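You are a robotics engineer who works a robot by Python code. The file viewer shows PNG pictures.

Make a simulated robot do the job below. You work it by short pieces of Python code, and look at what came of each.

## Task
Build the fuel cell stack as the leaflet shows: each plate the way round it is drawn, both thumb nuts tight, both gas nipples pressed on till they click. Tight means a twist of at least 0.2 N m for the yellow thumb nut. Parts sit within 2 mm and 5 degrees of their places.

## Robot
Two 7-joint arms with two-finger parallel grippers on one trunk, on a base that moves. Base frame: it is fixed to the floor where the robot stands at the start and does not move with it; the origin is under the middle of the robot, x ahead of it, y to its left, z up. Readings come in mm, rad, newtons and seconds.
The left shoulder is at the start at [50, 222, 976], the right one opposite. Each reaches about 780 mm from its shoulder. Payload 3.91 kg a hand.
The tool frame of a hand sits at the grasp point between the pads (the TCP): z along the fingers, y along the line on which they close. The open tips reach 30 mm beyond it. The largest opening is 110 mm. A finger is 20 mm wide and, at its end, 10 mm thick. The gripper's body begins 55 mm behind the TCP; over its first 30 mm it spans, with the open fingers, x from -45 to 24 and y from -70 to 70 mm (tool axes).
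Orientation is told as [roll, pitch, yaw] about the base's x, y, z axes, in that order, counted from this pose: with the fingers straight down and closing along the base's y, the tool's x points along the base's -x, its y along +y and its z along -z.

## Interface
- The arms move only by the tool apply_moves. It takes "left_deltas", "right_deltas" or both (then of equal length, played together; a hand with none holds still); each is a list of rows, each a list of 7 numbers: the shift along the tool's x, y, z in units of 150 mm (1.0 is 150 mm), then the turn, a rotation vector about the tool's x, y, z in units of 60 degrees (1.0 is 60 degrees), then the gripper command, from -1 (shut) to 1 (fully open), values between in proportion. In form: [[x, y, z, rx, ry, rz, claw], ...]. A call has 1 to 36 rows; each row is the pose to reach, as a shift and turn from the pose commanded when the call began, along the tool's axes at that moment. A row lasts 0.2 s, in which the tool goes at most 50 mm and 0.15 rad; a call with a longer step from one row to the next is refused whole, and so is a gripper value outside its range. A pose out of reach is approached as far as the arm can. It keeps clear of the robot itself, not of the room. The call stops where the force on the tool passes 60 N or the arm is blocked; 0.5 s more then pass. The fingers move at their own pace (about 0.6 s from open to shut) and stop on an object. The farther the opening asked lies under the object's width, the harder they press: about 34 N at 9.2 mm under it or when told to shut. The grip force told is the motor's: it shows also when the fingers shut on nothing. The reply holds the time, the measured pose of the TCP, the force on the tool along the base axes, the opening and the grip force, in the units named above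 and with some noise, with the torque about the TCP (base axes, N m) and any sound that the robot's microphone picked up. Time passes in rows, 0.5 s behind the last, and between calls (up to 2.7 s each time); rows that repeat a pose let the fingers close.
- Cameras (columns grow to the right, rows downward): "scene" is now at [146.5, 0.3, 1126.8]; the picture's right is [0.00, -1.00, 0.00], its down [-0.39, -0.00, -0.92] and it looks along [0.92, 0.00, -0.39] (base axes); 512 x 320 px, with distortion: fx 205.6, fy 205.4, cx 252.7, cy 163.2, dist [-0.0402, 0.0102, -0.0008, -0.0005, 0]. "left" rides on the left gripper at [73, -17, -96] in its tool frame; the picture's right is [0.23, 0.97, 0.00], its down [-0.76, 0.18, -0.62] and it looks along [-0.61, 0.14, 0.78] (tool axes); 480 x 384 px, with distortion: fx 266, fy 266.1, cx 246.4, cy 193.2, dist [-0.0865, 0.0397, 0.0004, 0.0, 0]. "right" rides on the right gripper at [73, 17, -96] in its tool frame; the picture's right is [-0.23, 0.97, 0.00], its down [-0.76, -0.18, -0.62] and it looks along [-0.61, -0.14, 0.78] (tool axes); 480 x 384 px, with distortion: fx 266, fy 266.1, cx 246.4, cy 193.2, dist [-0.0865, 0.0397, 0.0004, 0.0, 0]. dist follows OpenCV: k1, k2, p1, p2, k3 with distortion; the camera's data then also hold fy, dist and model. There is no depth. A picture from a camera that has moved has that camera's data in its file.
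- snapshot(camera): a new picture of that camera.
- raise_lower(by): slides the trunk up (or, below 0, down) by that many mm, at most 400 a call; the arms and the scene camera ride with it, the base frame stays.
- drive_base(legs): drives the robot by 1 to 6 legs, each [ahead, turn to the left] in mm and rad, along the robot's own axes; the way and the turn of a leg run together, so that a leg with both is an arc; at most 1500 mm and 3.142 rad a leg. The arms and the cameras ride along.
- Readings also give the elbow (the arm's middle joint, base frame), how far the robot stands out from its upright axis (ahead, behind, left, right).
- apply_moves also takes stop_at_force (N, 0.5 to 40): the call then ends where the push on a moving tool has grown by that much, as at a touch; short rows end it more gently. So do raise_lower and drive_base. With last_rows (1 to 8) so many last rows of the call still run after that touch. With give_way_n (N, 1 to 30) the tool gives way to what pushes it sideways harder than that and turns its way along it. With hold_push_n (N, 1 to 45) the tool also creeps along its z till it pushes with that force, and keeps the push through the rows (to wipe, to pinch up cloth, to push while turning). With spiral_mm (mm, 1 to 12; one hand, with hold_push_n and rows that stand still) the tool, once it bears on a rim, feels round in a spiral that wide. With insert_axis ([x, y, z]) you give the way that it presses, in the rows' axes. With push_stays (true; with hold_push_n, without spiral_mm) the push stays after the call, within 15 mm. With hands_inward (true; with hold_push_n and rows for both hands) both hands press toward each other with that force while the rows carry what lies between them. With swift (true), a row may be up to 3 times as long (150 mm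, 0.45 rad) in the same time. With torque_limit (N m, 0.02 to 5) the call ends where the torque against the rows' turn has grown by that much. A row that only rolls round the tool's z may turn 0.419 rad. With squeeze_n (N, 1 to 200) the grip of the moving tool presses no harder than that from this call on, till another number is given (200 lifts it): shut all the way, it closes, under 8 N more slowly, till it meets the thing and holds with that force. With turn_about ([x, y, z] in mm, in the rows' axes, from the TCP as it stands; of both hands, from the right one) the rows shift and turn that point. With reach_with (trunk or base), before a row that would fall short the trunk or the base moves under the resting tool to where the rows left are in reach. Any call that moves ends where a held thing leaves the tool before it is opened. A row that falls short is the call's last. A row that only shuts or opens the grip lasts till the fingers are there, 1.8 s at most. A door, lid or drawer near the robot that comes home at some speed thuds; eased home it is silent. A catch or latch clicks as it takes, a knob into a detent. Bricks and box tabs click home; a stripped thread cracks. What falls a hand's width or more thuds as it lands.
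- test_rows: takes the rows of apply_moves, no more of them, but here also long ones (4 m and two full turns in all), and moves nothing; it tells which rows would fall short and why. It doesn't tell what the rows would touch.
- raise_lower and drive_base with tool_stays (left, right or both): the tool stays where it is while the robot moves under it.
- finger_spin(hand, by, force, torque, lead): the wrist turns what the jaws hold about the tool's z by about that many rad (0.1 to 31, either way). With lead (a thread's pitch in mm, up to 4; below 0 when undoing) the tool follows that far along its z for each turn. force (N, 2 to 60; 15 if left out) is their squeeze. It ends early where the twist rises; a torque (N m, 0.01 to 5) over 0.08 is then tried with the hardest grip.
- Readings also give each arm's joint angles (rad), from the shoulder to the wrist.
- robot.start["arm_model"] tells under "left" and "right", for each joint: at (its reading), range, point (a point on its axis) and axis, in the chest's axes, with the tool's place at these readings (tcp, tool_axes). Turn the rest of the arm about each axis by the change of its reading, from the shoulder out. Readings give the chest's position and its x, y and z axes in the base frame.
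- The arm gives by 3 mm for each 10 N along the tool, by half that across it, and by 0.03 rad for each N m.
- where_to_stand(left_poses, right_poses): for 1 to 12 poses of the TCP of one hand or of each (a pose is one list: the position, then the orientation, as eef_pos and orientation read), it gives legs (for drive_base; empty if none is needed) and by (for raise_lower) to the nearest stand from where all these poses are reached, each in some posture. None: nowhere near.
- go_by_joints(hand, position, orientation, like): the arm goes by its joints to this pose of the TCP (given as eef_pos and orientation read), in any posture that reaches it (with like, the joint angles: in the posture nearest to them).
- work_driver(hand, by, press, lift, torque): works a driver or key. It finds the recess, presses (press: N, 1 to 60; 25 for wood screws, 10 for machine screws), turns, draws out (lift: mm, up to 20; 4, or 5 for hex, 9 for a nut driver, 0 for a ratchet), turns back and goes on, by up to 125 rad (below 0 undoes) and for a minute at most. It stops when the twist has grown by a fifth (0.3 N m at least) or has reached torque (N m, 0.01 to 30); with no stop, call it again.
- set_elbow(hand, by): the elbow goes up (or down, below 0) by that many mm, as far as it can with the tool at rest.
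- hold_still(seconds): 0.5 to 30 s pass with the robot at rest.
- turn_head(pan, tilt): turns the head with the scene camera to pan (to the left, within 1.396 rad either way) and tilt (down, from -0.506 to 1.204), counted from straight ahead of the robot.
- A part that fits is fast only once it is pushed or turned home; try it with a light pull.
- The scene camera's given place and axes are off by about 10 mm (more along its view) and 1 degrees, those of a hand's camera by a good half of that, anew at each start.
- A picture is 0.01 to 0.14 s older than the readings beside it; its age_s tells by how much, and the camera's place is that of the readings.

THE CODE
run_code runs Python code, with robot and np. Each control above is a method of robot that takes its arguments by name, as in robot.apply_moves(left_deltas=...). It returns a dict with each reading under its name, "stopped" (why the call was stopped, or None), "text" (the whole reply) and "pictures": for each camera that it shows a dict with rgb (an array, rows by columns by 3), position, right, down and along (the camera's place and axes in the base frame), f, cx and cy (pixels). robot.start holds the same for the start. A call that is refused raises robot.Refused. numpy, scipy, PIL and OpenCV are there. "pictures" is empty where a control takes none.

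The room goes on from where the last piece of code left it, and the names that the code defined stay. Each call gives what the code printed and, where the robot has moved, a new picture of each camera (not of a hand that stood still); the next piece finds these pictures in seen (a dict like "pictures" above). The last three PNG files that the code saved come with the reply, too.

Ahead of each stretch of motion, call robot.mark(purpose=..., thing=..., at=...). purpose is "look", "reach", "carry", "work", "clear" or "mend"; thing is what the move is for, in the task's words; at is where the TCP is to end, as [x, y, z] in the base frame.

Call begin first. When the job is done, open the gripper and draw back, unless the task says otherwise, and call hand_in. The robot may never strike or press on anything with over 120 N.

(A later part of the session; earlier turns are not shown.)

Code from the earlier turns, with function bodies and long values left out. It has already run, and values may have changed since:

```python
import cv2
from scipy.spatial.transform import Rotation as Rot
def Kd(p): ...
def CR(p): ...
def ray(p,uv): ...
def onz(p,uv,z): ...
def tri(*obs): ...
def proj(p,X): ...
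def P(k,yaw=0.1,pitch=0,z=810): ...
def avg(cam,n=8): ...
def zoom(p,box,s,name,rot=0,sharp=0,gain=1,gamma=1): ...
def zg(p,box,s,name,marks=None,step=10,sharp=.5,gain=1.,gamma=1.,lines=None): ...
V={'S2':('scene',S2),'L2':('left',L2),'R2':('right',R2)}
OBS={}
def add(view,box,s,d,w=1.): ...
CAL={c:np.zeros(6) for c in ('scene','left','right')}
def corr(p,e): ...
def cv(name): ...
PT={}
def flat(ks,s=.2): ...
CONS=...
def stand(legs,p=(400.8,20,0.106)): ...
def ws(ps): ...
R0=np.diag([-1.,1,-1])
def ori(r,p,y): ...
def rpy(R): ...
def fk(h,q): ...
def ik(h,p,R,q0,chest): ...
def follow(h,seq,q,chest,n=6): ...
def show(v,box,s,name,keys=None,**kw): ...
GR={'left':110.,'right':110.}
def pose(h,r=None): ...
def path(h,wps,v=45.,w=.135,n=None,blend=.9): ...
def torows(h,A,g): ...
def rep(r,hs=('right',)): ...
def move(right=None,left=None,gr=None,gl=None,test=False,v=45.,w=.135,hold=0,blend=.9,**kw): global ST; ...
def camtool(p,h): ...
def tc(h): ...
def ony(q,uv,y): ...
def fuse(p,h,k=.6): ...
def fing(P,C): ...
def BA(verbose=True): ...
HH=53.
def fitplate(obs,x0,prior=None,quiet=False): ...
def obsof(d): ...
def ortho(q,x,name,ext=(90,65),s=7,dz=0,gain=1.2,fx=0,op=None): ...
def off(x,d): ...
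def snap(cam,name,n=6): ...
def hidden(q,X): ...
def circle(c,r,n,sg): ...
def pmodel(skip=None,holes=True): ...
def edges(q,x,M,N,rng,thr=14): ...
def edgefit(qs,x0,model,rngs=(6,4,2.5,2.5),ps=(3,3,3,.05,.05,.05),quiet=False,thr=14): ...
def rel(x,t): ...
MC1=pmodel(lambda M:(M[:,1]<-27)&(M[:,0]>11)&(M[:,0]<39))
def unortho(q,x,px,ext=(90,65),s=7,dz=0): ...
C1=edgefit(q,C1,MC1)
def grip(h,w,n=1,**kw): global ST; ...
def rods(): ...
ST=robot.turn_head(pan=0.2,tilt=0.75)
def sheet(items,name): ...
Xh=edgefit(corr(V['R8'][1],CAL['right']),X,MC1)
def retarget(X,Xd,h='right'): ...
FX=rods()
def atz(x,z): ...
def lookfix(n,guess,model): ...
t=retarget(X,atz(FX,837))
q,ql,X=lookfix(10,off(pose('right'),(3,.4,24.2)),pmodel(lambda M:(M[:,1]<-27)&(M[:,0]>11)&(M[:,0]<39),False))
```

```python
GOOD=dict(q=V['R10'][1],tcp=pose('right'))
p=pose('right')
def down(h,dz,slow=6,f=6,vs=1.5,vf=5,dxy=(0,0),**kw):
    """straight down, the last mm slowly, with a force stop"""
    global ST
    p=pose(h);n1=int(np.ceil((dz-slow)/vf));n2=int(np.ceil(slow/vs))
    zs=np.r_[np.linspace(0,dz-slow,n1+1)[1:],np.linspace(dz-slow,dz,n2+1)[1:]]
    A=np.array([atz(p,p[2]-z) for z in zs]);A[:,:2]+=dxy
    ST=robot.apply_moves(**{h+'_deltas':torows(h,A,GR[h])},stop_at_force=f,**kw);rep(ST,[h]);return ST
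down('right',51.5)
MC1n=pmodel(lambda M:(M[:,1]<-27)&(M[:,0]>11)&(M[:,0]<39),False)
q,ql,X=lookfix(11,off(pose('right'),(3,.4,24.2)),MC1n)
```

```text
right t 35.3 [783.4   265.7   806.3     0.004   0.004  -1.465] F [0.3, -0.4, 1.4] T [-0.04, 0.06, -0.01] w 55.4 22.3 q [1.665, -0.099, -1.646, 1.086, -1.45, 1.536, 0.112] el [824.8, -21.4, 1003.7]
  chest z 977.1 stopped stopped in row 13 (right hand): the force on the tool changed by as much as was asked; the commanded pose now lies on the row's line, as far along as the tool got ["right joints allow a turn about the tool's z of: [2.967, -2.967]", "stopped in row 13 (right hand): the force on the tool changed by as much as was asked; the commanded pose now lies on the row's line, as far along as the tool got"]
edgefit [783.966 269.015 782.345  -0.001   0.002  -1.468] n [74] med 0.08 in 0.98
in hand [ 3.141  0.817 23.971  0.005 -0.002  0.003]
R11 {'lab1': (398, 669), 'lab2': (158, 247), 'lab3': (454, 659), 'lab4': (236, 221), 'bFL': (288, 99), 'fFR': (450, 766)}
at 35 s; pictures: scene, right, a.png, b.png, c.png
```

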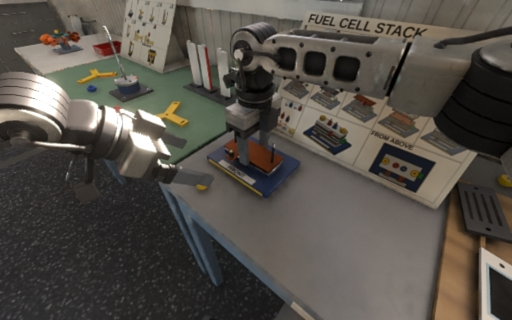

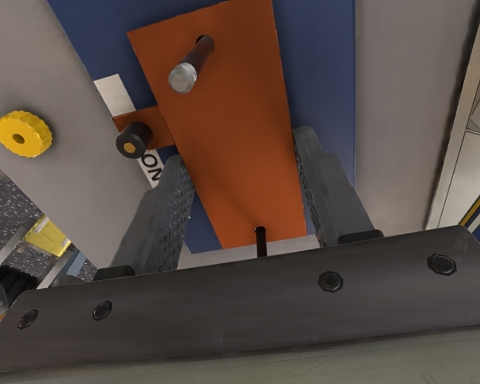

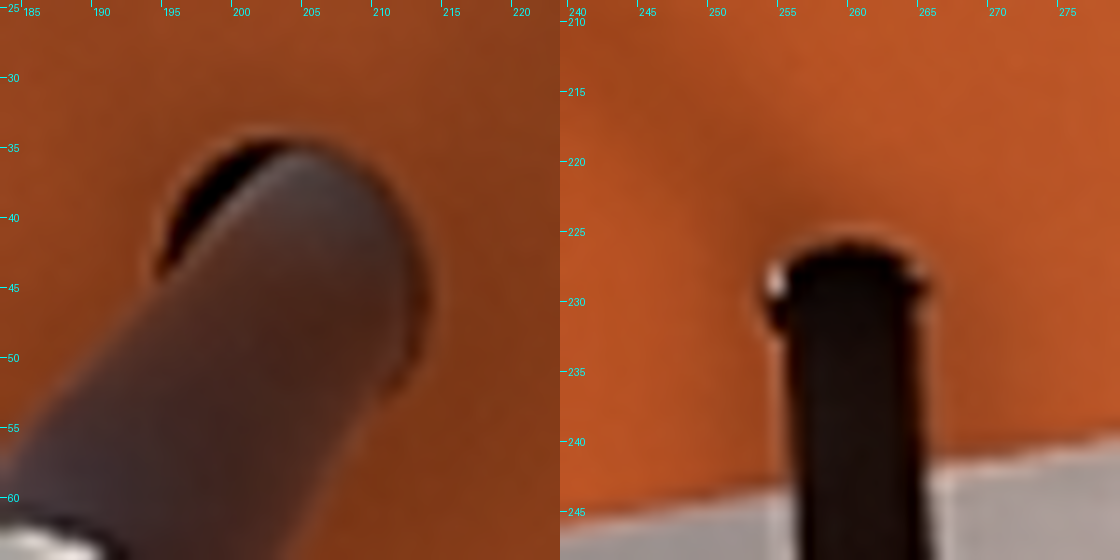

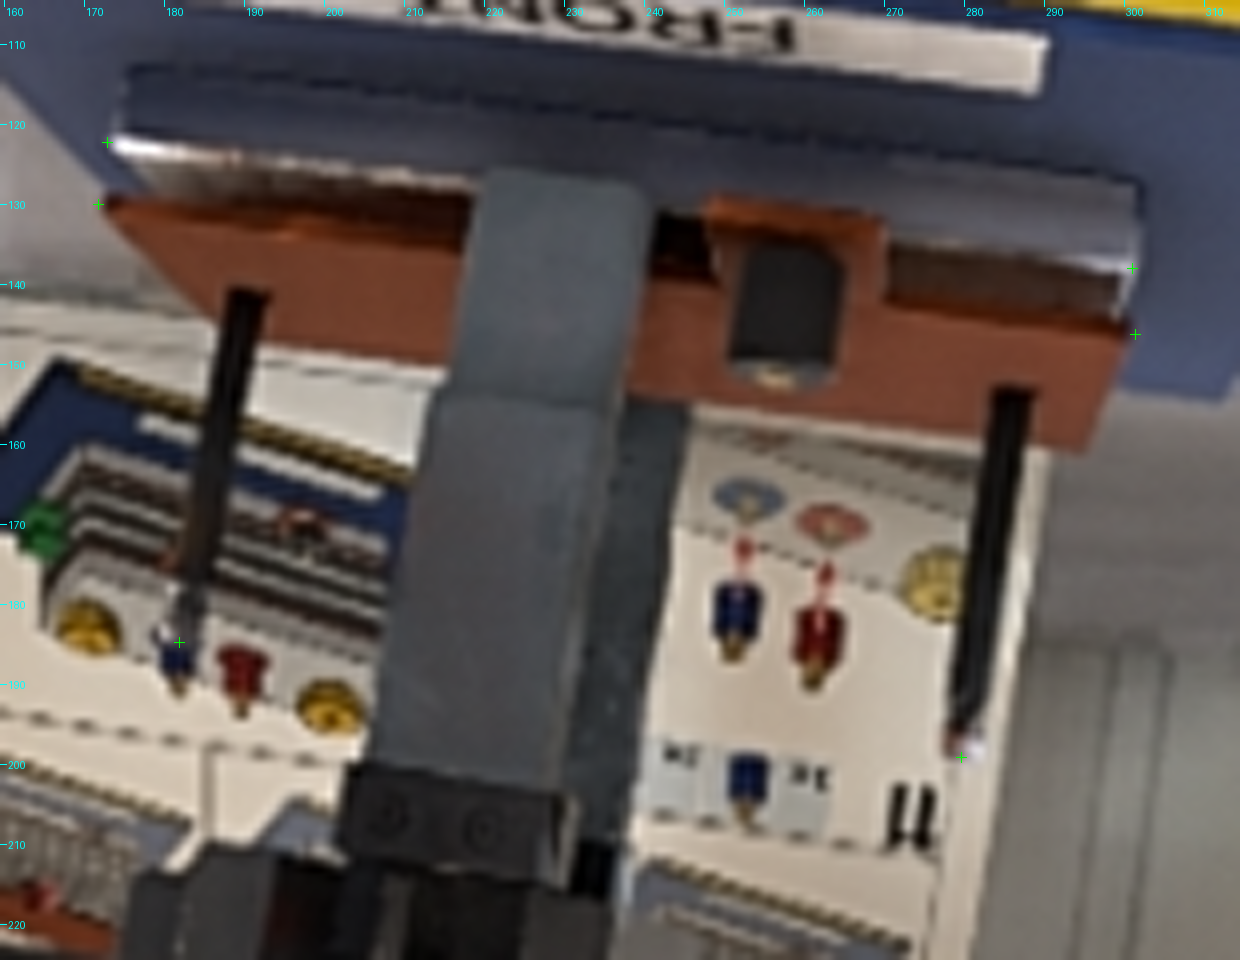

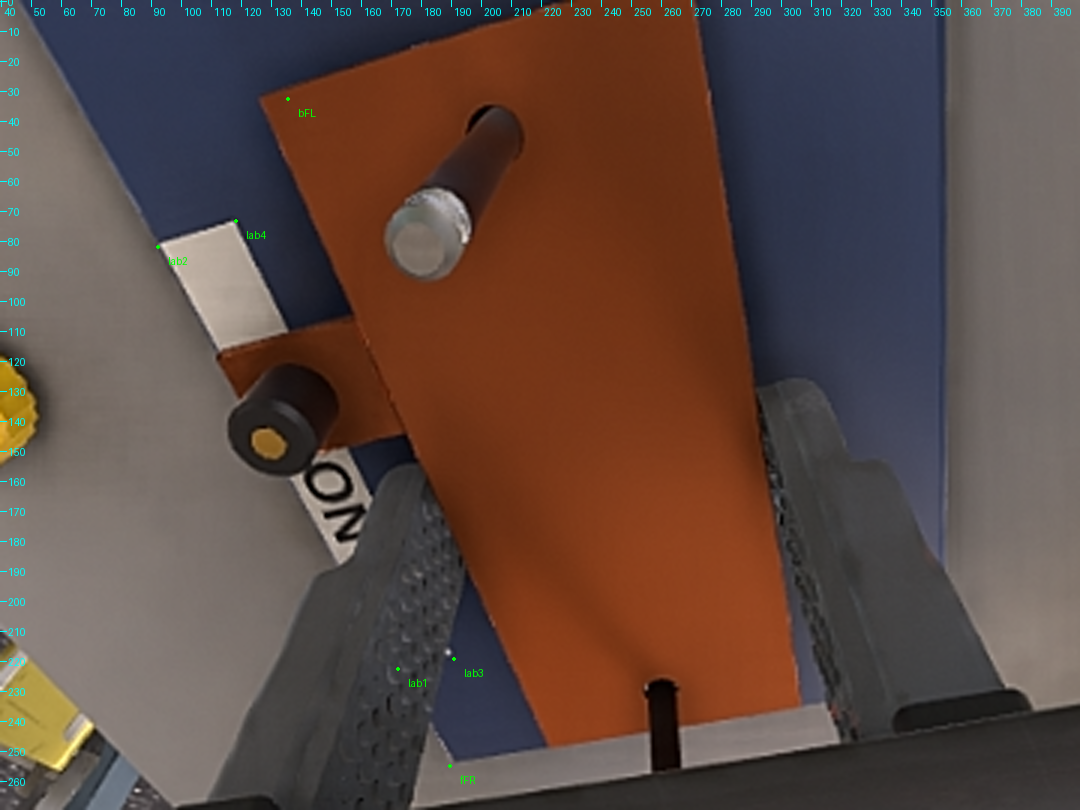

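```python
def mid(k,flip=0):
    a,b=PT[k+'n'],PT[k+'f'];d=b-a;return np.r_[(a+b)/2,0,0,np.arctan2(d[1],d[0])+flip*np.pi]
def side(name='b.png'):
    ql={**cv('L8'),'rgb':avg('left',8)['rgb']}
    im=zg(ql,(140,95,335,215),7,None,marks=proj(ql,[PT[k] for k in('tipL','tipR','bFR','bFL')]),gain=1.5).rotate(180);im.save(name);return ql
MP=pmodel();MPn=pmodel(holes=False)
D3=mid('d3',-1);print(D3)
p=pose('right')
robot.mark(purpose='clear',thing='copper plate with the black post',at=atz(p,875)[:3].tolist())
grip('right',68)
W1=[atz(p,880),[800,-20,880,0,0,-2.2],off(D3,(0,0,-80)),off(D3,(0,0,-52))]
move(W1,test=True,blend=.6)
robot.mark(purpose='reach',thing='first graphite plate',at=off(D3,(0,0,-24))[:3].tolist())
move(W1,blend=.6)
def lookpick(n,x,model=MP,**kw):
    q=snap('right','R%d'%n);X=edgefit(q,x,model,rngs=(9,6,4,2.5,2.5),**kw);print('rel',rel(X,pose('right')),'moved',X-x);ortho(q,X,'a.png',op=GR['right']);return q,X
q,D3=lookpick(12,D3,thr=6);side()
```

```text
[ 839.541 -328.741  769.66     0.       0.      -3.039]
right t 35.8 [783.9   266.3   806.9     0.004   0.004  -1.465] F [-0.1, 0.7, -0.2] T [0.0, -0.02, -0.02] w 67.3 0.0 q [1.663, -0.105, -1.646, 1.08, -1.45, 1.536, 0.112] el [824.8, -19.0, 1003.7]
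  chest z 977.1 stopped None ['left_mean force: [-0.12, -0.09, 0.32]', 'right_mean force: [-0.1, 0.15, -0.05]', "right joints allow a turn about the tool's z of: [2.967, -2.967]"]
17 rows every row is in reach
right t 39.6 [ 840.2   -328.7    820.3      0.      -0.002   -3.035] F [0.0, -0.5, 0.4] T [0.01, -0.03, -0.01] w 67.3 0.1 q [1.6, 2.182, -1.433, 2.4, -1.461, 1.695, 0.724] el [634.2, -528.5, 973.6]
  chest z 976.0 stopped None ["right joints allow a turn about the tool's z of: [2.269, -3.665]"]
edgefit [ 837.479 -328.636  767.237   -0.206   -0.007   -3.04 ] n [158] med 0.18 in 0.92
rel [-2.593 -0.353 53.068  0.206 -0.005  0.005] moved [-2.062  0.105 -2.423 -0.206 -0.007 -0.001]
at 40 s; pictures: scene, right, a.png, b.png
```

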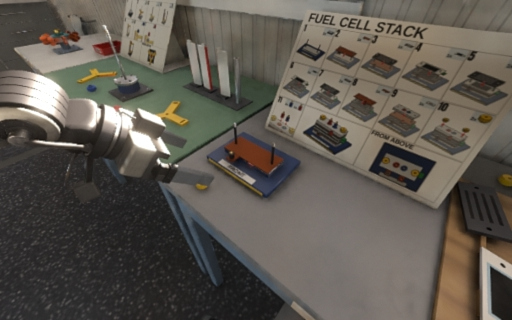

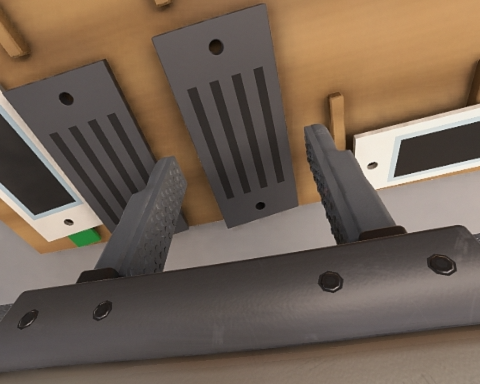

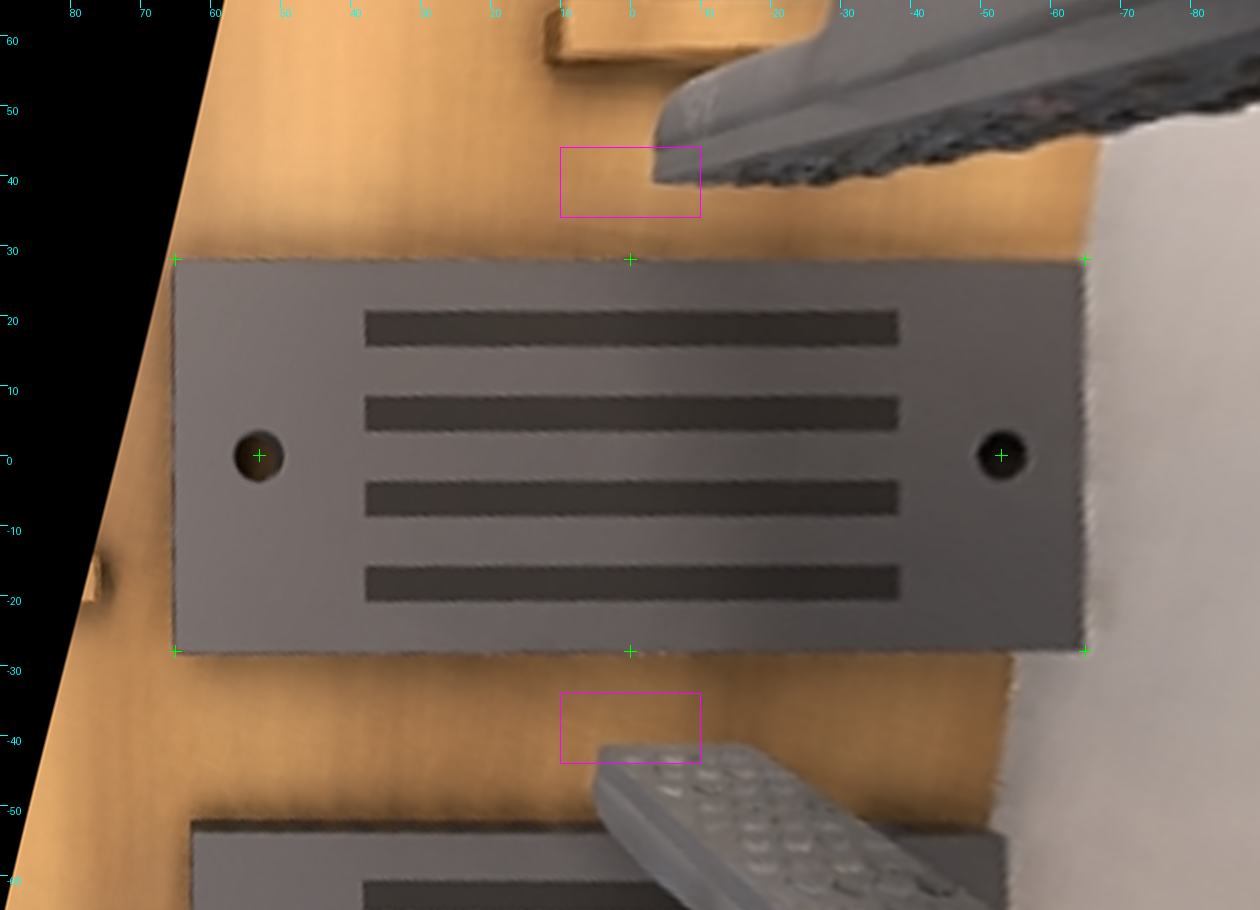

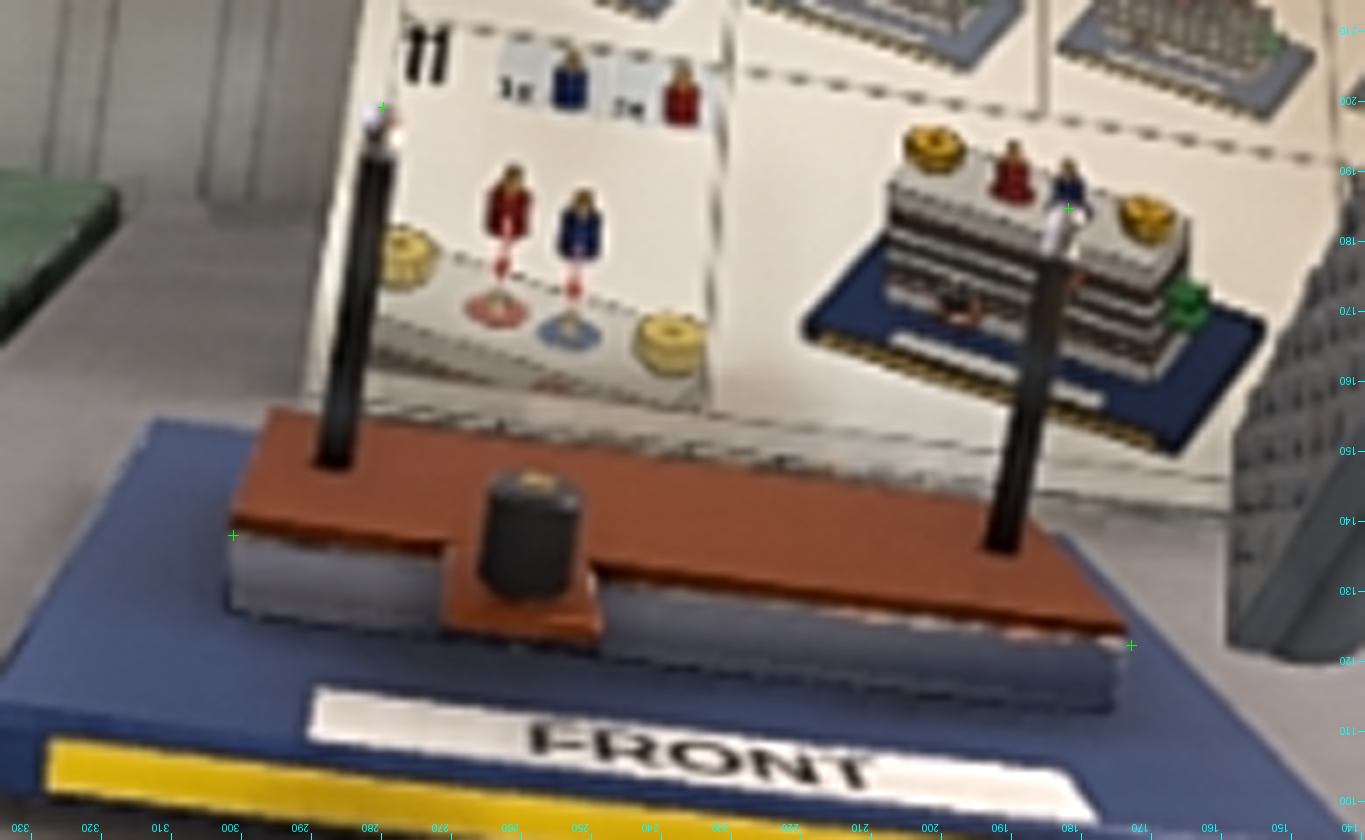

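```python
def rectm(x,y0,y1,sg=-1,st=4.):
    M=[];N=[]
    for a in np.arange(-x+2,x-1,st):
        M+=[(a,y0,0),(a,y1,0)];N+=[(0,-sg,0),(0,sg,0)]
    for b in np.linspace(y0,y1,max(3,int((y1-y0)/2.5)+2))[1:-1]:
        M+=[(x,b,0),(-x,b,0)];N+=[(sg,0,0),(-sg,0,0)]
    return np.array(M,float),np.array(N,float)
def join(*ms): return np.concatenate([m[0] for m in ms]),np.concatenate([m[1] for m in ms])
STR=join(*[rectm(38,c-2.5,c+2.5,st=6) for c in(-18,-6,6,18)]);MD=join(MP,STR);MDn=join(MPn,STR)
D3=edgefit(q,D3,MD,rngs=(3,2.5),thr=6)
D2=edgefit(q,mid('d2',-1)+[-2,0,-2,-.2,0,0],MD,rngs=(4,3,2.5),thr=6)
robot.mark(purpose='reach',thing='first graphite plate',at=off(D3,(0,0,-25))[:3].tolist())
move([off(D3,(0,0,-36))],gr=(63,0),v=20,w=.1)
q,D3=lookpick(13,D3,MP,thr=6);D3=edgefit(q,D3,MD,rngs=(3,2.5),thr=6);print(rel(D3,pose('right')))
```

```text
edgefit [ 837.557 -328.624  767.885   -0.202    0.      -3.04 ] n [278] med 0.15 in 0.92
edgefit [ 825.147 -240.787  769.056   -0.21    -0.      -3.05 ] n [168] med 0.13 in 0.95
right t 40.7 [ 839.6   -335.9    802.5     -0.199    0.      -3.044] F [1.1, 0.1, 0.6] T [-0.02, 0.01, 0.0] w 62.4 0.0 q [1.648, 2.299, -1.546, 2.32, -1.381, 1.566, 0.539] el [600.1, -525.8, 962.6]
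  chest z 976.0 stopped None ["right joints allow a turn about the tool's z of: [2.443, -3.491]"]
edgefit [ 837.747 -327.659  767.486   -0.205   -0.003   -3.039] n [157] med 0.15 in 0.89
rel [-1.042 -1.295 35.98   0.006 -0.004 -0.004] moved [ 0.189  0.965 -0.399 -0.003 -0.003  0.001]
edgefit [ 837.787 -327.755  767.681   -0.207   -0.001   -3.04 ] n [277] med 0.15 in 0.93
[-1.01  -1.236 35.77   0.008 -0.002 -0.003]
at 41 s; pictures: scene, right, a.png
```

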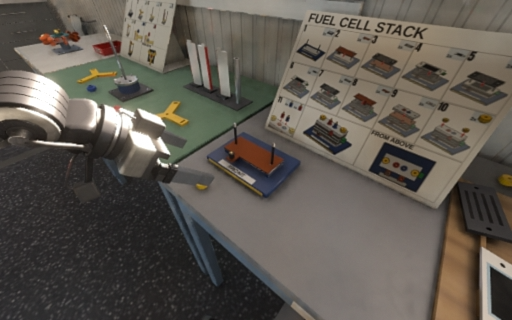

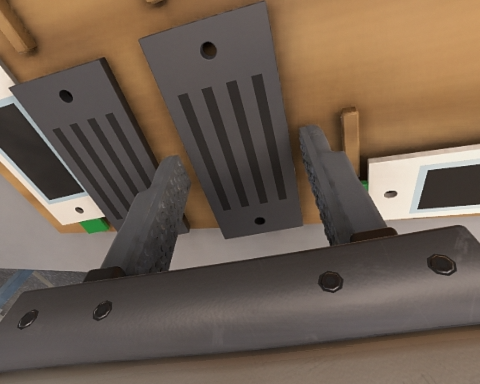

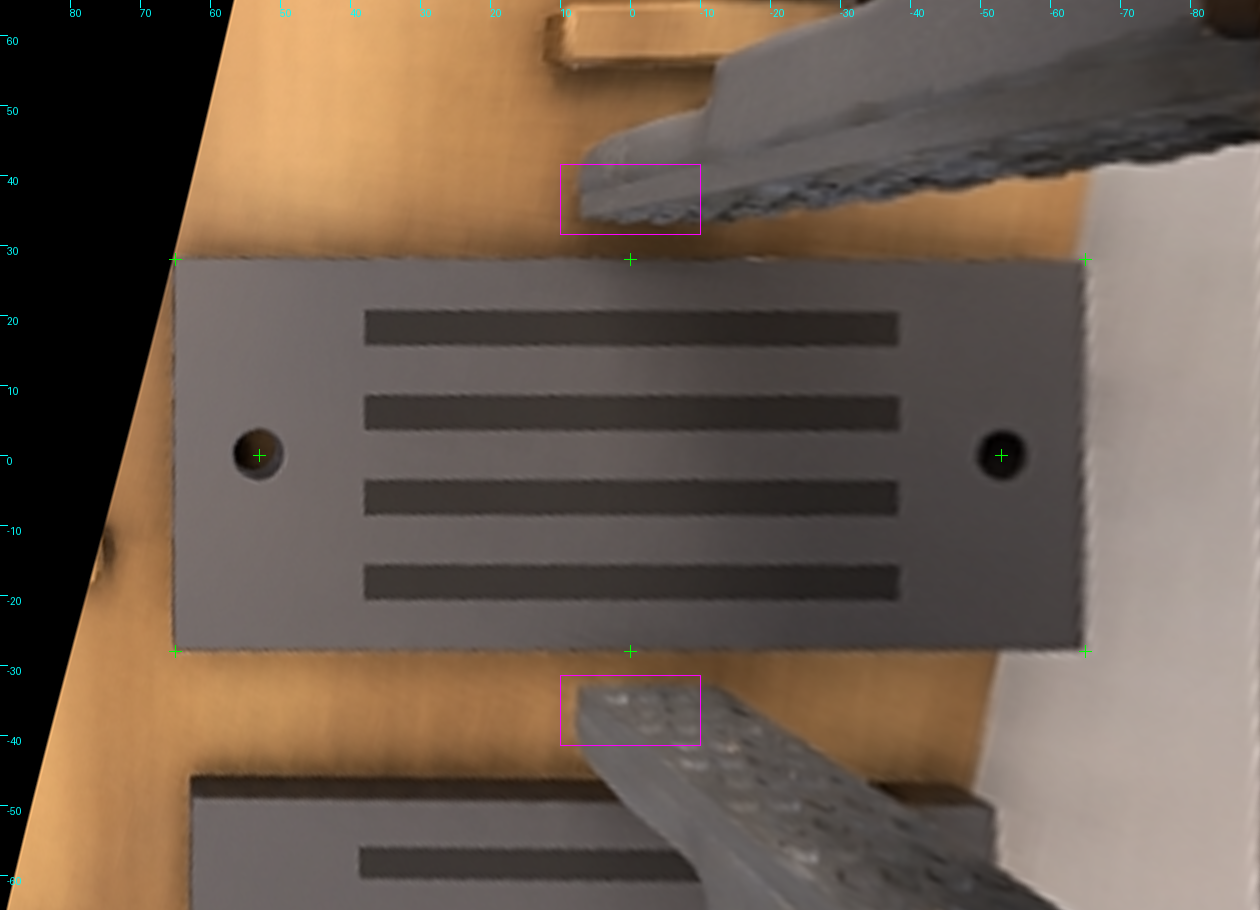

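```python
r=move([off(D3,(-1,-.3,-31.5)),off(D3,(-1,-.3,-24.5))],v=4,blend=.4,stop_at_force=4)
grip('right',48,2)
q,X=lookpick(14,D3,MP,thr=6);X=edgefit(q,X,MD,rngs=(3,2.5),thr=6);IH=rel(X,pose('right'));print(IH)
```

```text
right t 42.2 [ 836.7   -334.3    795.8     -0.209   -0.002   -3.033] F [0.7, -0.1, 0.9] T [0.0, -0.05, -0.02] w 62.4 0.1 q [1.644, 2.307, -1.576, 2.328, -1.391, 1.534, 0.525] el [598.2, -530.3, 962.2]
  chest z 976.0 stopped stopped in row 5 (right hand): the force on the tool changed by as much as was asked; the commanded pose now lies on the row's line, as far along as the tool got ["right joints allow a turn about the tool's z of: [2.443, -3.491]", "stopped in row 5 (right hand): the force on the tool changed by as much as was asked; the commanded pose now lies on the row's line, as far along as the tool got"]
right t 43.0 [ 836.7   -334.4    795.9     -0.209   -0.002   -3.033] F [0.4, 0.1, 0.5] T [-0.01, 0.01, 0.0] w 55.5 26.0 q [1.644, 2.307, -1.576, 2.328, -1.391, 1.536, 0.525] el [598.2, -530.3, 962.2]
  chest z 976.0 stopped None ['left_mean force: [0.09, 0.25, 0.1]', 'right_mean force: [-0.06, 0.2, 0.22]', "right joints allow a turn about the tool's z of: [2.443, -3.491]"]
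edgefit [ 838.042 -327.282  768.45    -0.205   -0.004   -3.037] n [129] med 0.13 in 0.91
rel [ 2.16  -1.085 28.286 -0.004 -0.002  0.004] moved [ 0.254  0.473  0.769  0.002 -0.003  0.004]
edgefit [ 838.085 -327.378  768.716   -0.208   -0.002   -3.038] n [248] med 0.16 in 0.95
[ 2.193 -1.043 28.005 -0.001  0.002  0.005]
at 43 s; pictures: scene, right, a.png
```

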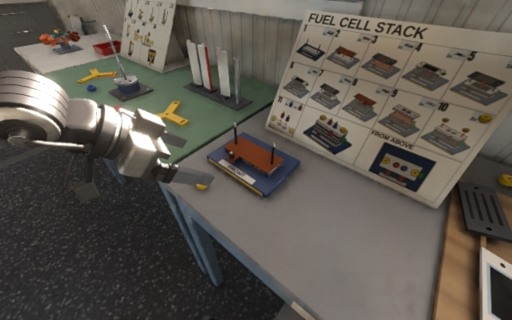

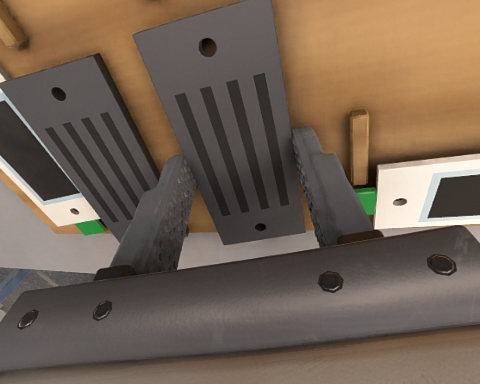

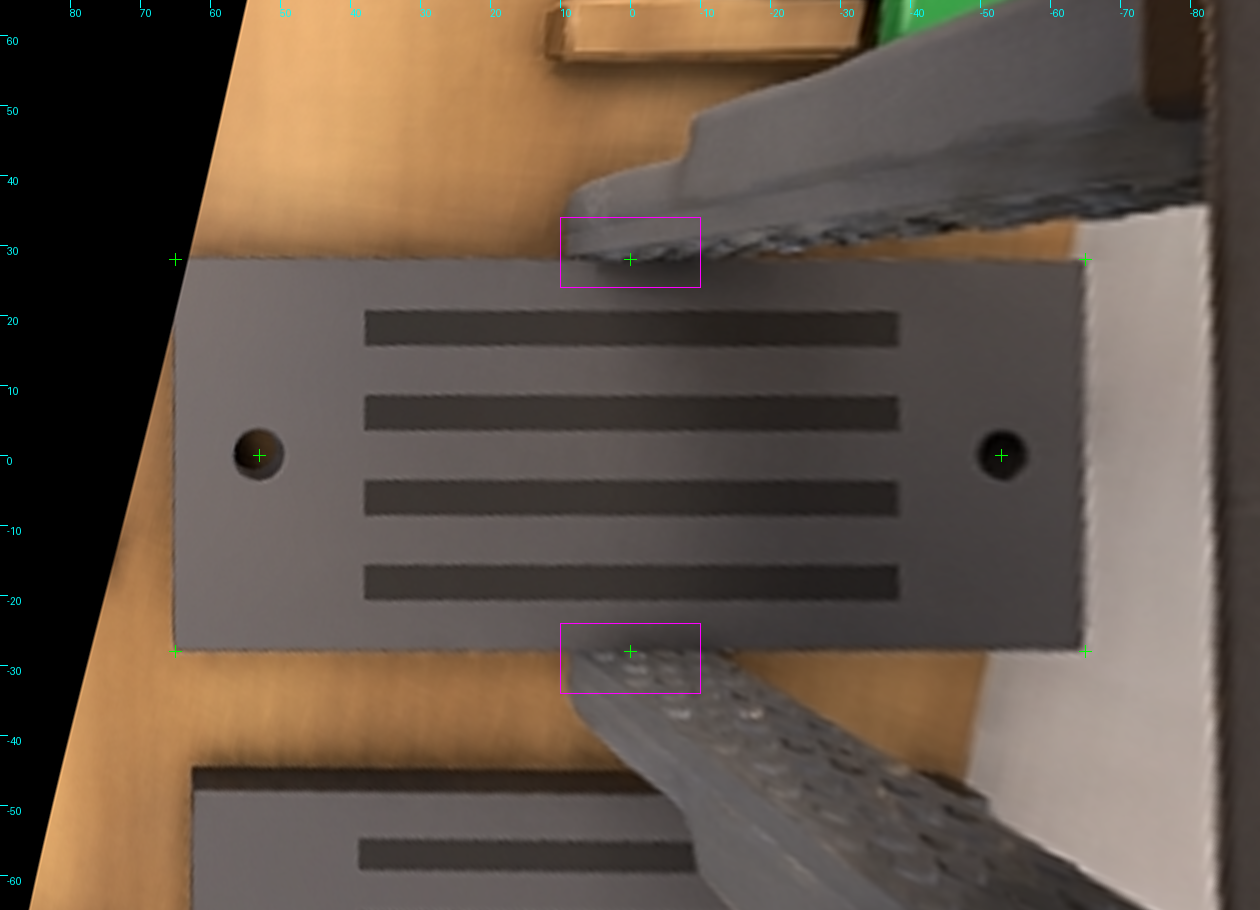

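```python
def inhand(p,g,model,h='right',**kw):
    """pose of a held plate in the tool frame, from the picture alone: xyz, rotvec"""
    T=np.array([0,0,0,0,0,0.]);c=tc(h);q=dict(c);q['rgb']=p['rgb'];q['position']=R0@c['position'];q['right'],q['down'],q['along']=(R0@CR(c)).T
    o='left' if h=='right' else 'right';q['tcp']={h:T,o:np.array([0,0,5000,0,0,0.])};q['w']=p['w']
    x=edgefit(q,held(T,g),model,quiet=True,**kw);return rel(x,T)
def held(t,g):
    R=ori(*t[3:]);o=rpy(R@Rot.from_rotvec(g[3:]).as_matrix());o[2]+=2*np.pi*np.round((t[5]-o[2])/2/np.pi);return np.r_[t[:3]+R@g[:3],o]
def tcpfor(Xd,g):
    R=ori(*Xd[3:])@Rot.from_rotvec(g[3:]).as_matrix().T;o=rpy(R);o[2]+=2*np.pi*np.round((Xd[5]-o[2])/2/np.pi);return np.r_[Xd[:3]-R@g[:3],o]
for v in ('R7','R8','R9'): print(v,inhand(V[v][1],np.array([3,0,24,0,0,0.]),MC1))
IH=inhand(V['R14'][1],IH,MD,thr=6,rngs=(4,3,2.5));print(IH)
robot.mark(purpose='carry',thing='first graphite plate',at=[784,266,813])
p=pose('right');move([atz(p,p[2]+14)],v=10)
q=snap('right','R15');IH=inhand(q,IH,MD,thr=6,rngs=(4,3,2.5));print(IH)
zg(q,(150,110,340,230),7,'a.png',gain=1.6)
```

```text
R7 [ 3.032 -0.188 23.828 -0.001 -0.001  0.004]
R8 [ 3.158 -0.096 23.73   0.002 -0.001  0.003]
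R9 [ 3.189 -0.064 23.793  0.004 -0.002  0.003]
[ 1.548 -0.251 27.889 -0.001  0.001  0.006]
right t 43.9 [ 836.2   -332.3    809.9     -0.209   -0.001   -3.034] F [0.8, 0.9, 0.0] T [-0.02, 0.01, 0.0] w 55.5 25.8 q [1.642, 2.3, -1.517, 2.328, -1.353, 1.573, 0.539] el [597.9, -527.2, 963.3]
  chest z 976.0 stopped None ["right joints allow a turn about the tool's z of: [2.443, -3.491]"]
[ 1.526 -0.264 27.977 -0.003 -0.     0.006]
at 44 s; pictures: scene, right, a.png
```

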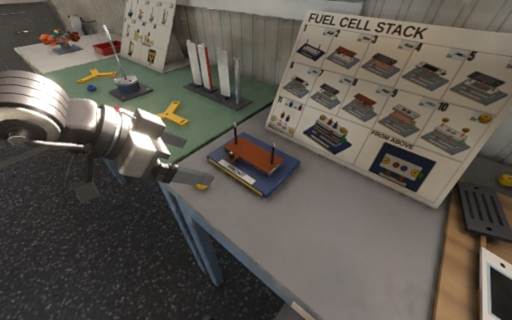

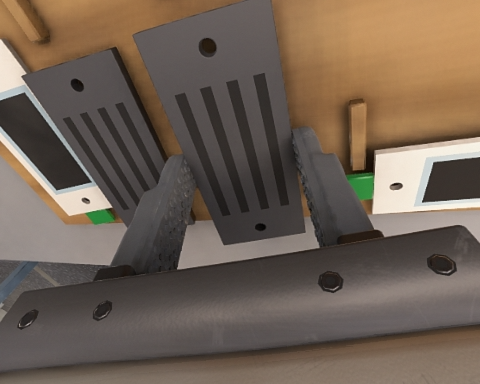

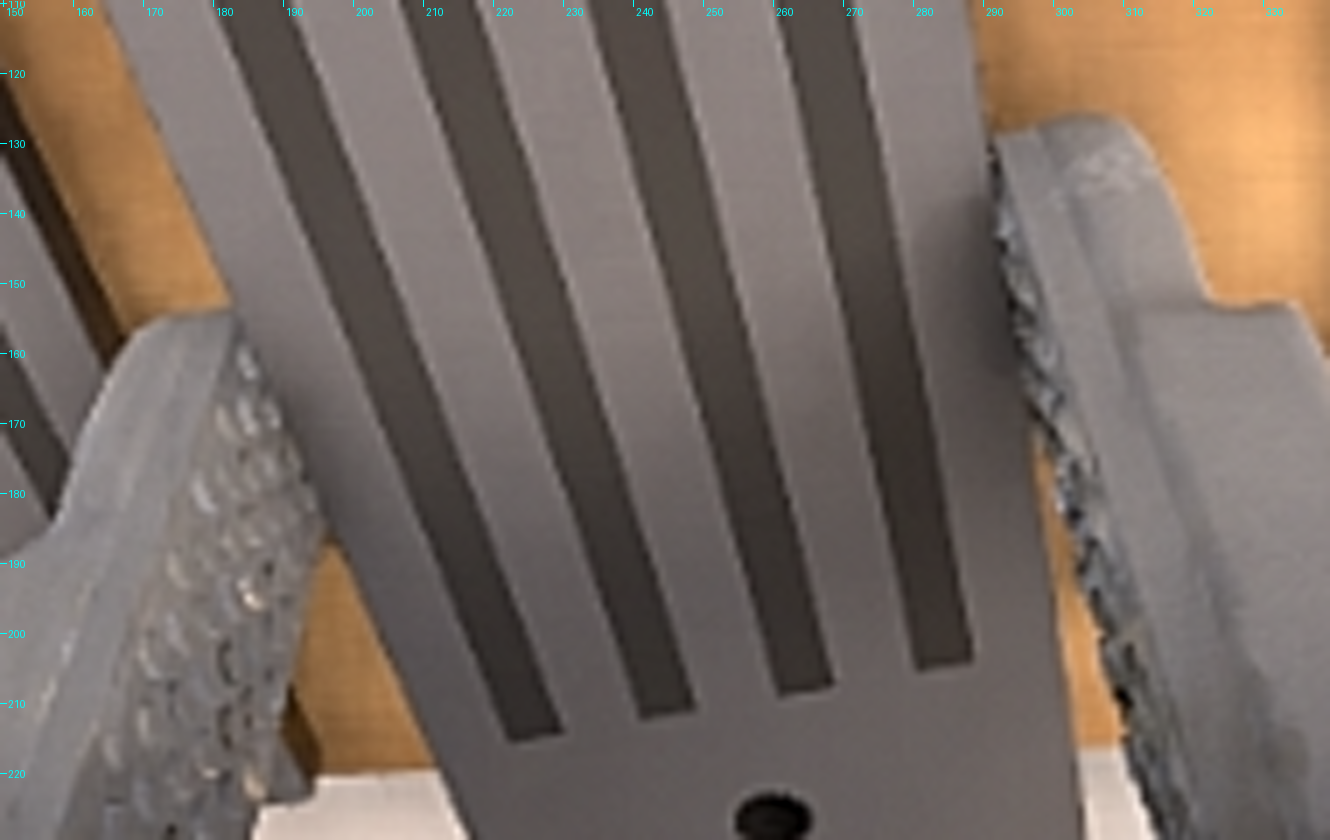

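```python
t=tcpfor(atz(FX,846.5),IH);p=pose('right')
W1=[atz(p,850),[805,-60,885,0,0,-2.1],atz(off(t,(-90,0,0)),t[2]+10),atz(t,t[2]+7),t]
move(W1,v=38,blend=.5)
def lookfix(n,model,th,**kw):
    global IH
    q=snap('right','R%d'%n);ql={**cv('L8'),'rgb':avg('left',6)['rgb']}
    IH=inhand(q,IH,model,rngs=(5,3,2.5),**kw)
    Rt=CR(q)@CR(tc('right')).T;t=np.r_[q['position']-Rt@tc('right')['position'],rpy(Rt)];X=held(t,IH);print('in hand',IH,'\nplate',X,'err',X-FX)
    mk=[off(X,m)[:3] for m in [(65,-28,0),(-65,-28,0),(53,0,0),(-53,0,0),(65,-28,th),(-65,-28,th)]];tips=[PT['tipL'],PT['tipR']]
    sheet([(q,proj(q,m)[0],14,16,dict(gain=g,marks=proj(q,tips+[PT['lab2'],PT['nut1']]))) for m,g in ((mk[2],2.5),(PT['lab2'],1.2),(PT['nut1'],1.2))],'a.png')
    zg(ql,(150,150,310,225),9,'b.png',marks=proj(ql,mk[:2]+mk[4:]+tips),gain=1.6,gamma=.8)
    return q,ql,X
q,ql,X=lookfix(16,MD,7,thr=6)
```

```text
right t 48.2 [788.    264.1   875.3    -0.003   0.     -1.464] F [0.5, 1.1, -0.9] T [0.02, -0.02, 0.03] w 55.5 26.2 q [1.714, -0.12, -1.457, 1.012, -1.497, 1.726, 0.077] el [822.9, -18.2, 1020.2]
  chest z 975.5 stopped None ["right joints allow a turn about the tool's z of: [2.967, -2.967]"]
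in hand [ 1.922 -0.149 27.195 -0.009  0.007  0.007] 
plate [787.443 267.166 848.198   0.006   0.007  -1.469] err [ 3.411 -1.093 15.698  0.006  0.007 -0.002]
at 48 s; pictures: scene, right, a.png, b.png
```

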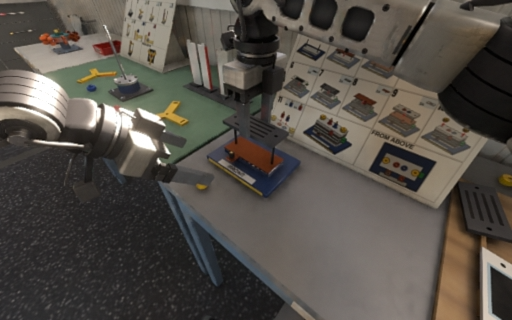

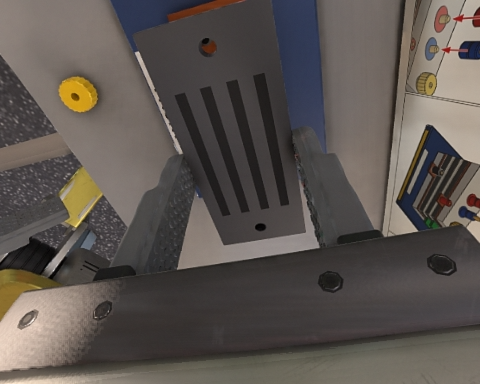

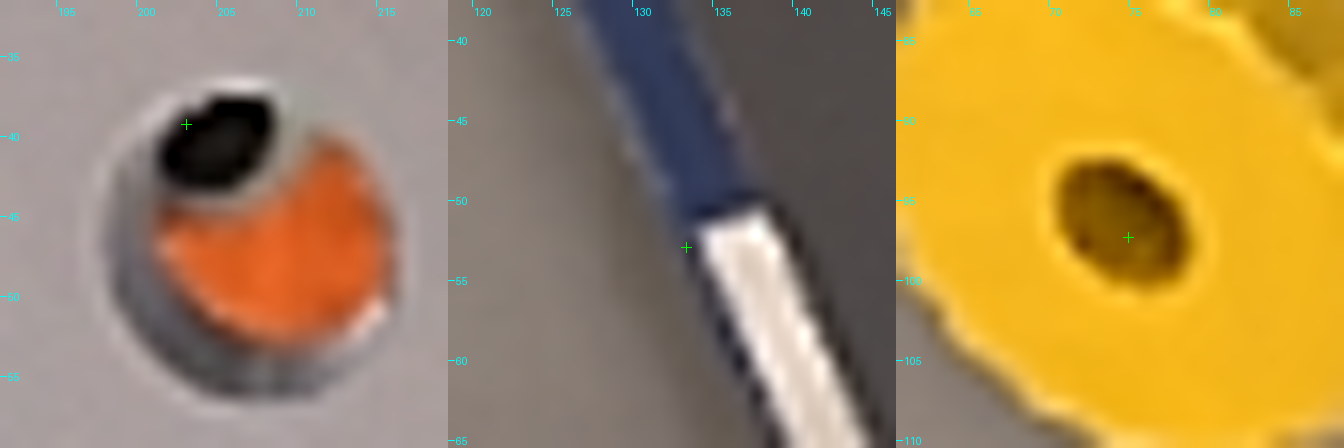

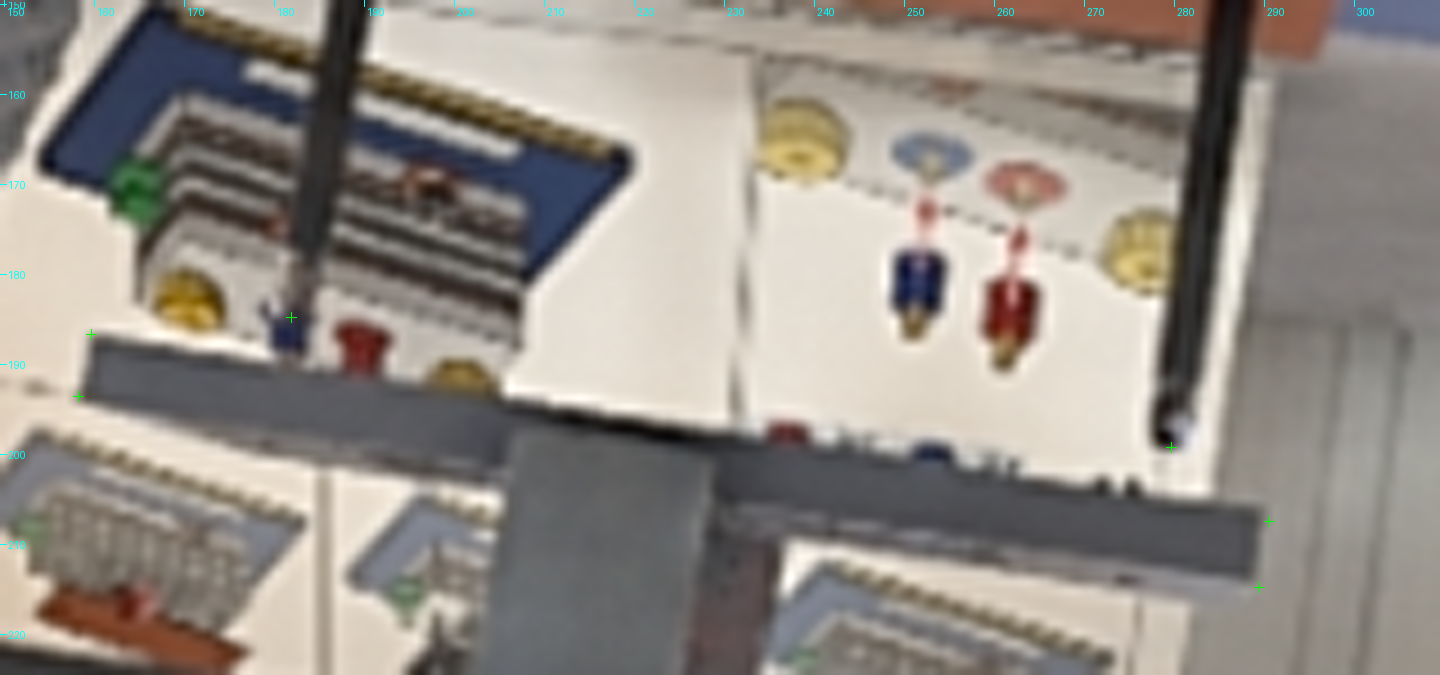

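```python
def insert(X,th,ztop,f=6,h='right'):
    global ST
    t=retarget(X,atz(FX,832.5+th+1.5));p=pose(h);dz=832.5+th+1.5-ztop
    A=[atz(p+(t-p)*.7,p[2]+(t[2]-p[2])*.3),atz(t,p[2]+(t[2]-p[2])*.7),t]
    zs=[1.5,3,5,7.5]
    if dz>14: zs+=list(np.linspace(7.5,dz-4,int(np.ceil((dz-11.5)/4.8))+1)[1:])
    zs+=list(np.linspace(zs[-1],dz+1,4)[1:])
    A+=[atz(t,t[2]-z) for z in zs]
    ST=robot.apply_moves(**{h+'_deltas':torows(h,np.array(A),GR[h])},stop_at_force=f);rep(ST,[h]);print('aim',A[-1],len(A))
X[0]-=.3;X[1]-=.6;X[2]-=1;X[3:5]*=.3
insert(X,8,785.3)
q=snap('right','R17');print(inhand(q,IH,STR,thr=6,rngs=(4,3,2.5)),inhand(V['R16'][1],IH,STR,thr=6,rngs=(4,3,2.5)));side()
```

```text
right t 50.6 [784.5   266.5   860.4    -0.003   0.002  -1.464] F [0.3, -0.6, -0.4] T [0.03, -0.03, -0.02] w 55.5 25.9 q [1.688, -0.122, -1.473, 1.026, -1.51, 1.7, 0.089] el [817.7, -17.4, 1010.8]
  chest z 974.3 stopped stopped in row 10 (right hand): the force on the tool changed by as much as was asked; the commanded pose now lies on the row's line, as far along as the tool got ["right joints allow a turn about the tool's z of: [2.967, -2.967]", "stopped in row 10 (right hand): the force on the tool changed by as much as was asked; the commanded pose now lies on the row's line, as far along as the tool got"]
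aim [784.937 265.857 812.406  -0.005  -0.002  -1.462] 20
[ 1.848 -0.143 27.185 -0.001  0.003  0.007] [ 1.857 -0.144 27.164 -0.002  0.005  0.007]
at 51 s; pictures: scene, right, b.png
```

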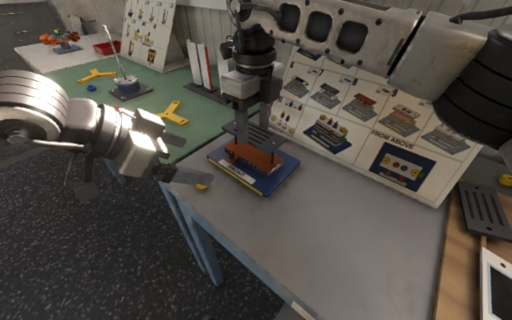

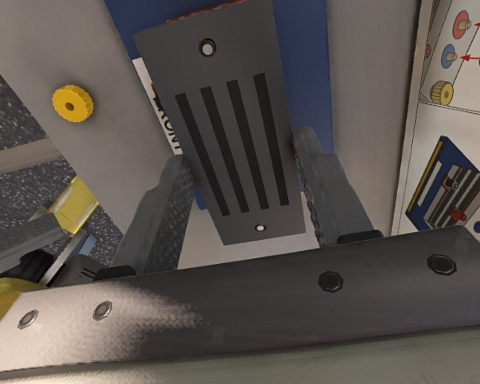

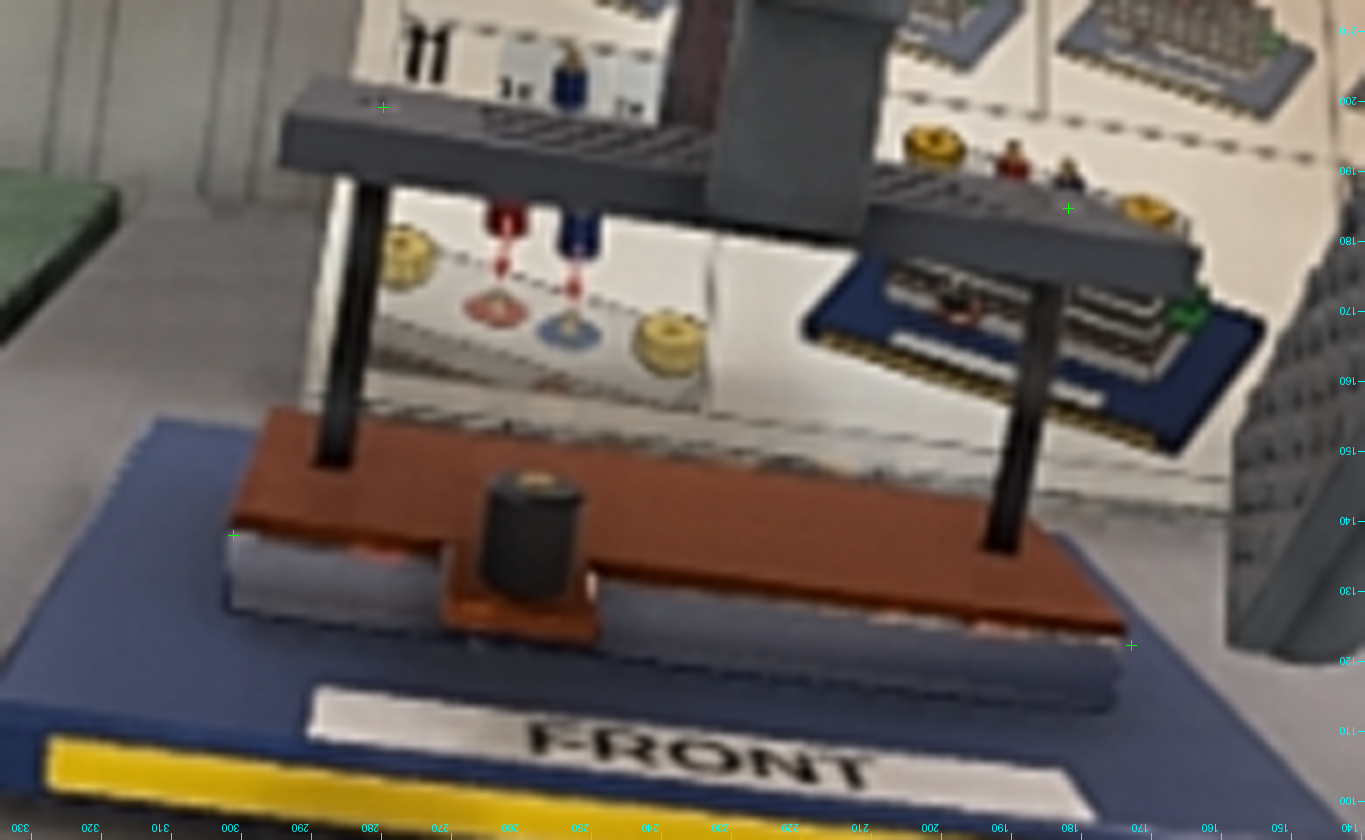

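```python
def holes(q,g,name='a.png',gain=2.):
    c=dict(tc('right'));c['rgb']=q['rgb'];R=Rot.from_rotvec(g[3:]).as_matrix();it=[]
    for s in(1,-1):
        m=g[:3]+R@[s*HH,0,0];it.append((c,proj(c,m)[0],14,22,dict(gain=gain,marks=proj(c,[m]),lines=[proj(c,circle(m,3.55,24,1)[0])])))
    sheet(it,name)
IH=inhand(q,IH,STR,thr=6,rngs=(4,3,2.5));holes(q,IH);print(proj(tc('right'),[IH[:3]+[53,0,0],IH[:3]+[-53,0,0]]))
```

```text
[[206.151  47.255]
 [260.502 227.103]]
at 51 s; pictures: a.png
```

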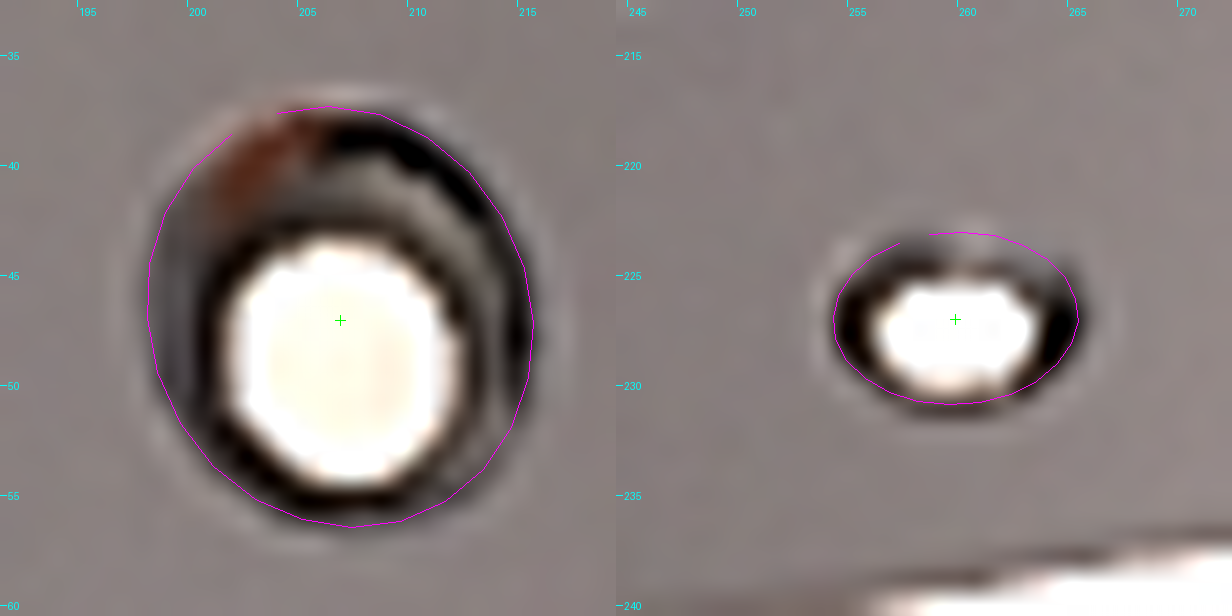

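```python
down('right',49,f=8,dxy=(0.05,-.7))
q=snap('right','R18');print(inhand(q,IH,STR,thr=6,rngs=(4,3,2.5)));side();holes(q,IH)
```

```text
right t 51.6 [784.6   266.5   860.4    -0.004   0.004  -1.463] F [0.2, -0.7, 0.5] T [0.05, 0.01, -0.03] w 55.5 26.3 q [1.688, -0.12, -1.473, 1.028, -1.51, 1.698, 0.089] el [817.7, -17.4, 1010.8]
  chest z 974.3 stopped stopped in row 2 (right hand): the force on the tool changed by as much as was asked; the commanded pose now lies on the row's line, as far along as the tool got ["right joints allow a turn about the tool's z of: [2.967, -2.967]", "stopped in row 2 (right hand): the force on the tool changed by as much as was asked; the commanded pose now lies on the row's line, as far along as the tool got"]
[ 1.846 -0.141 27.157 -0.001 -0.     0.007]
at 52 s; pictures: scene, b.png, a.png
```

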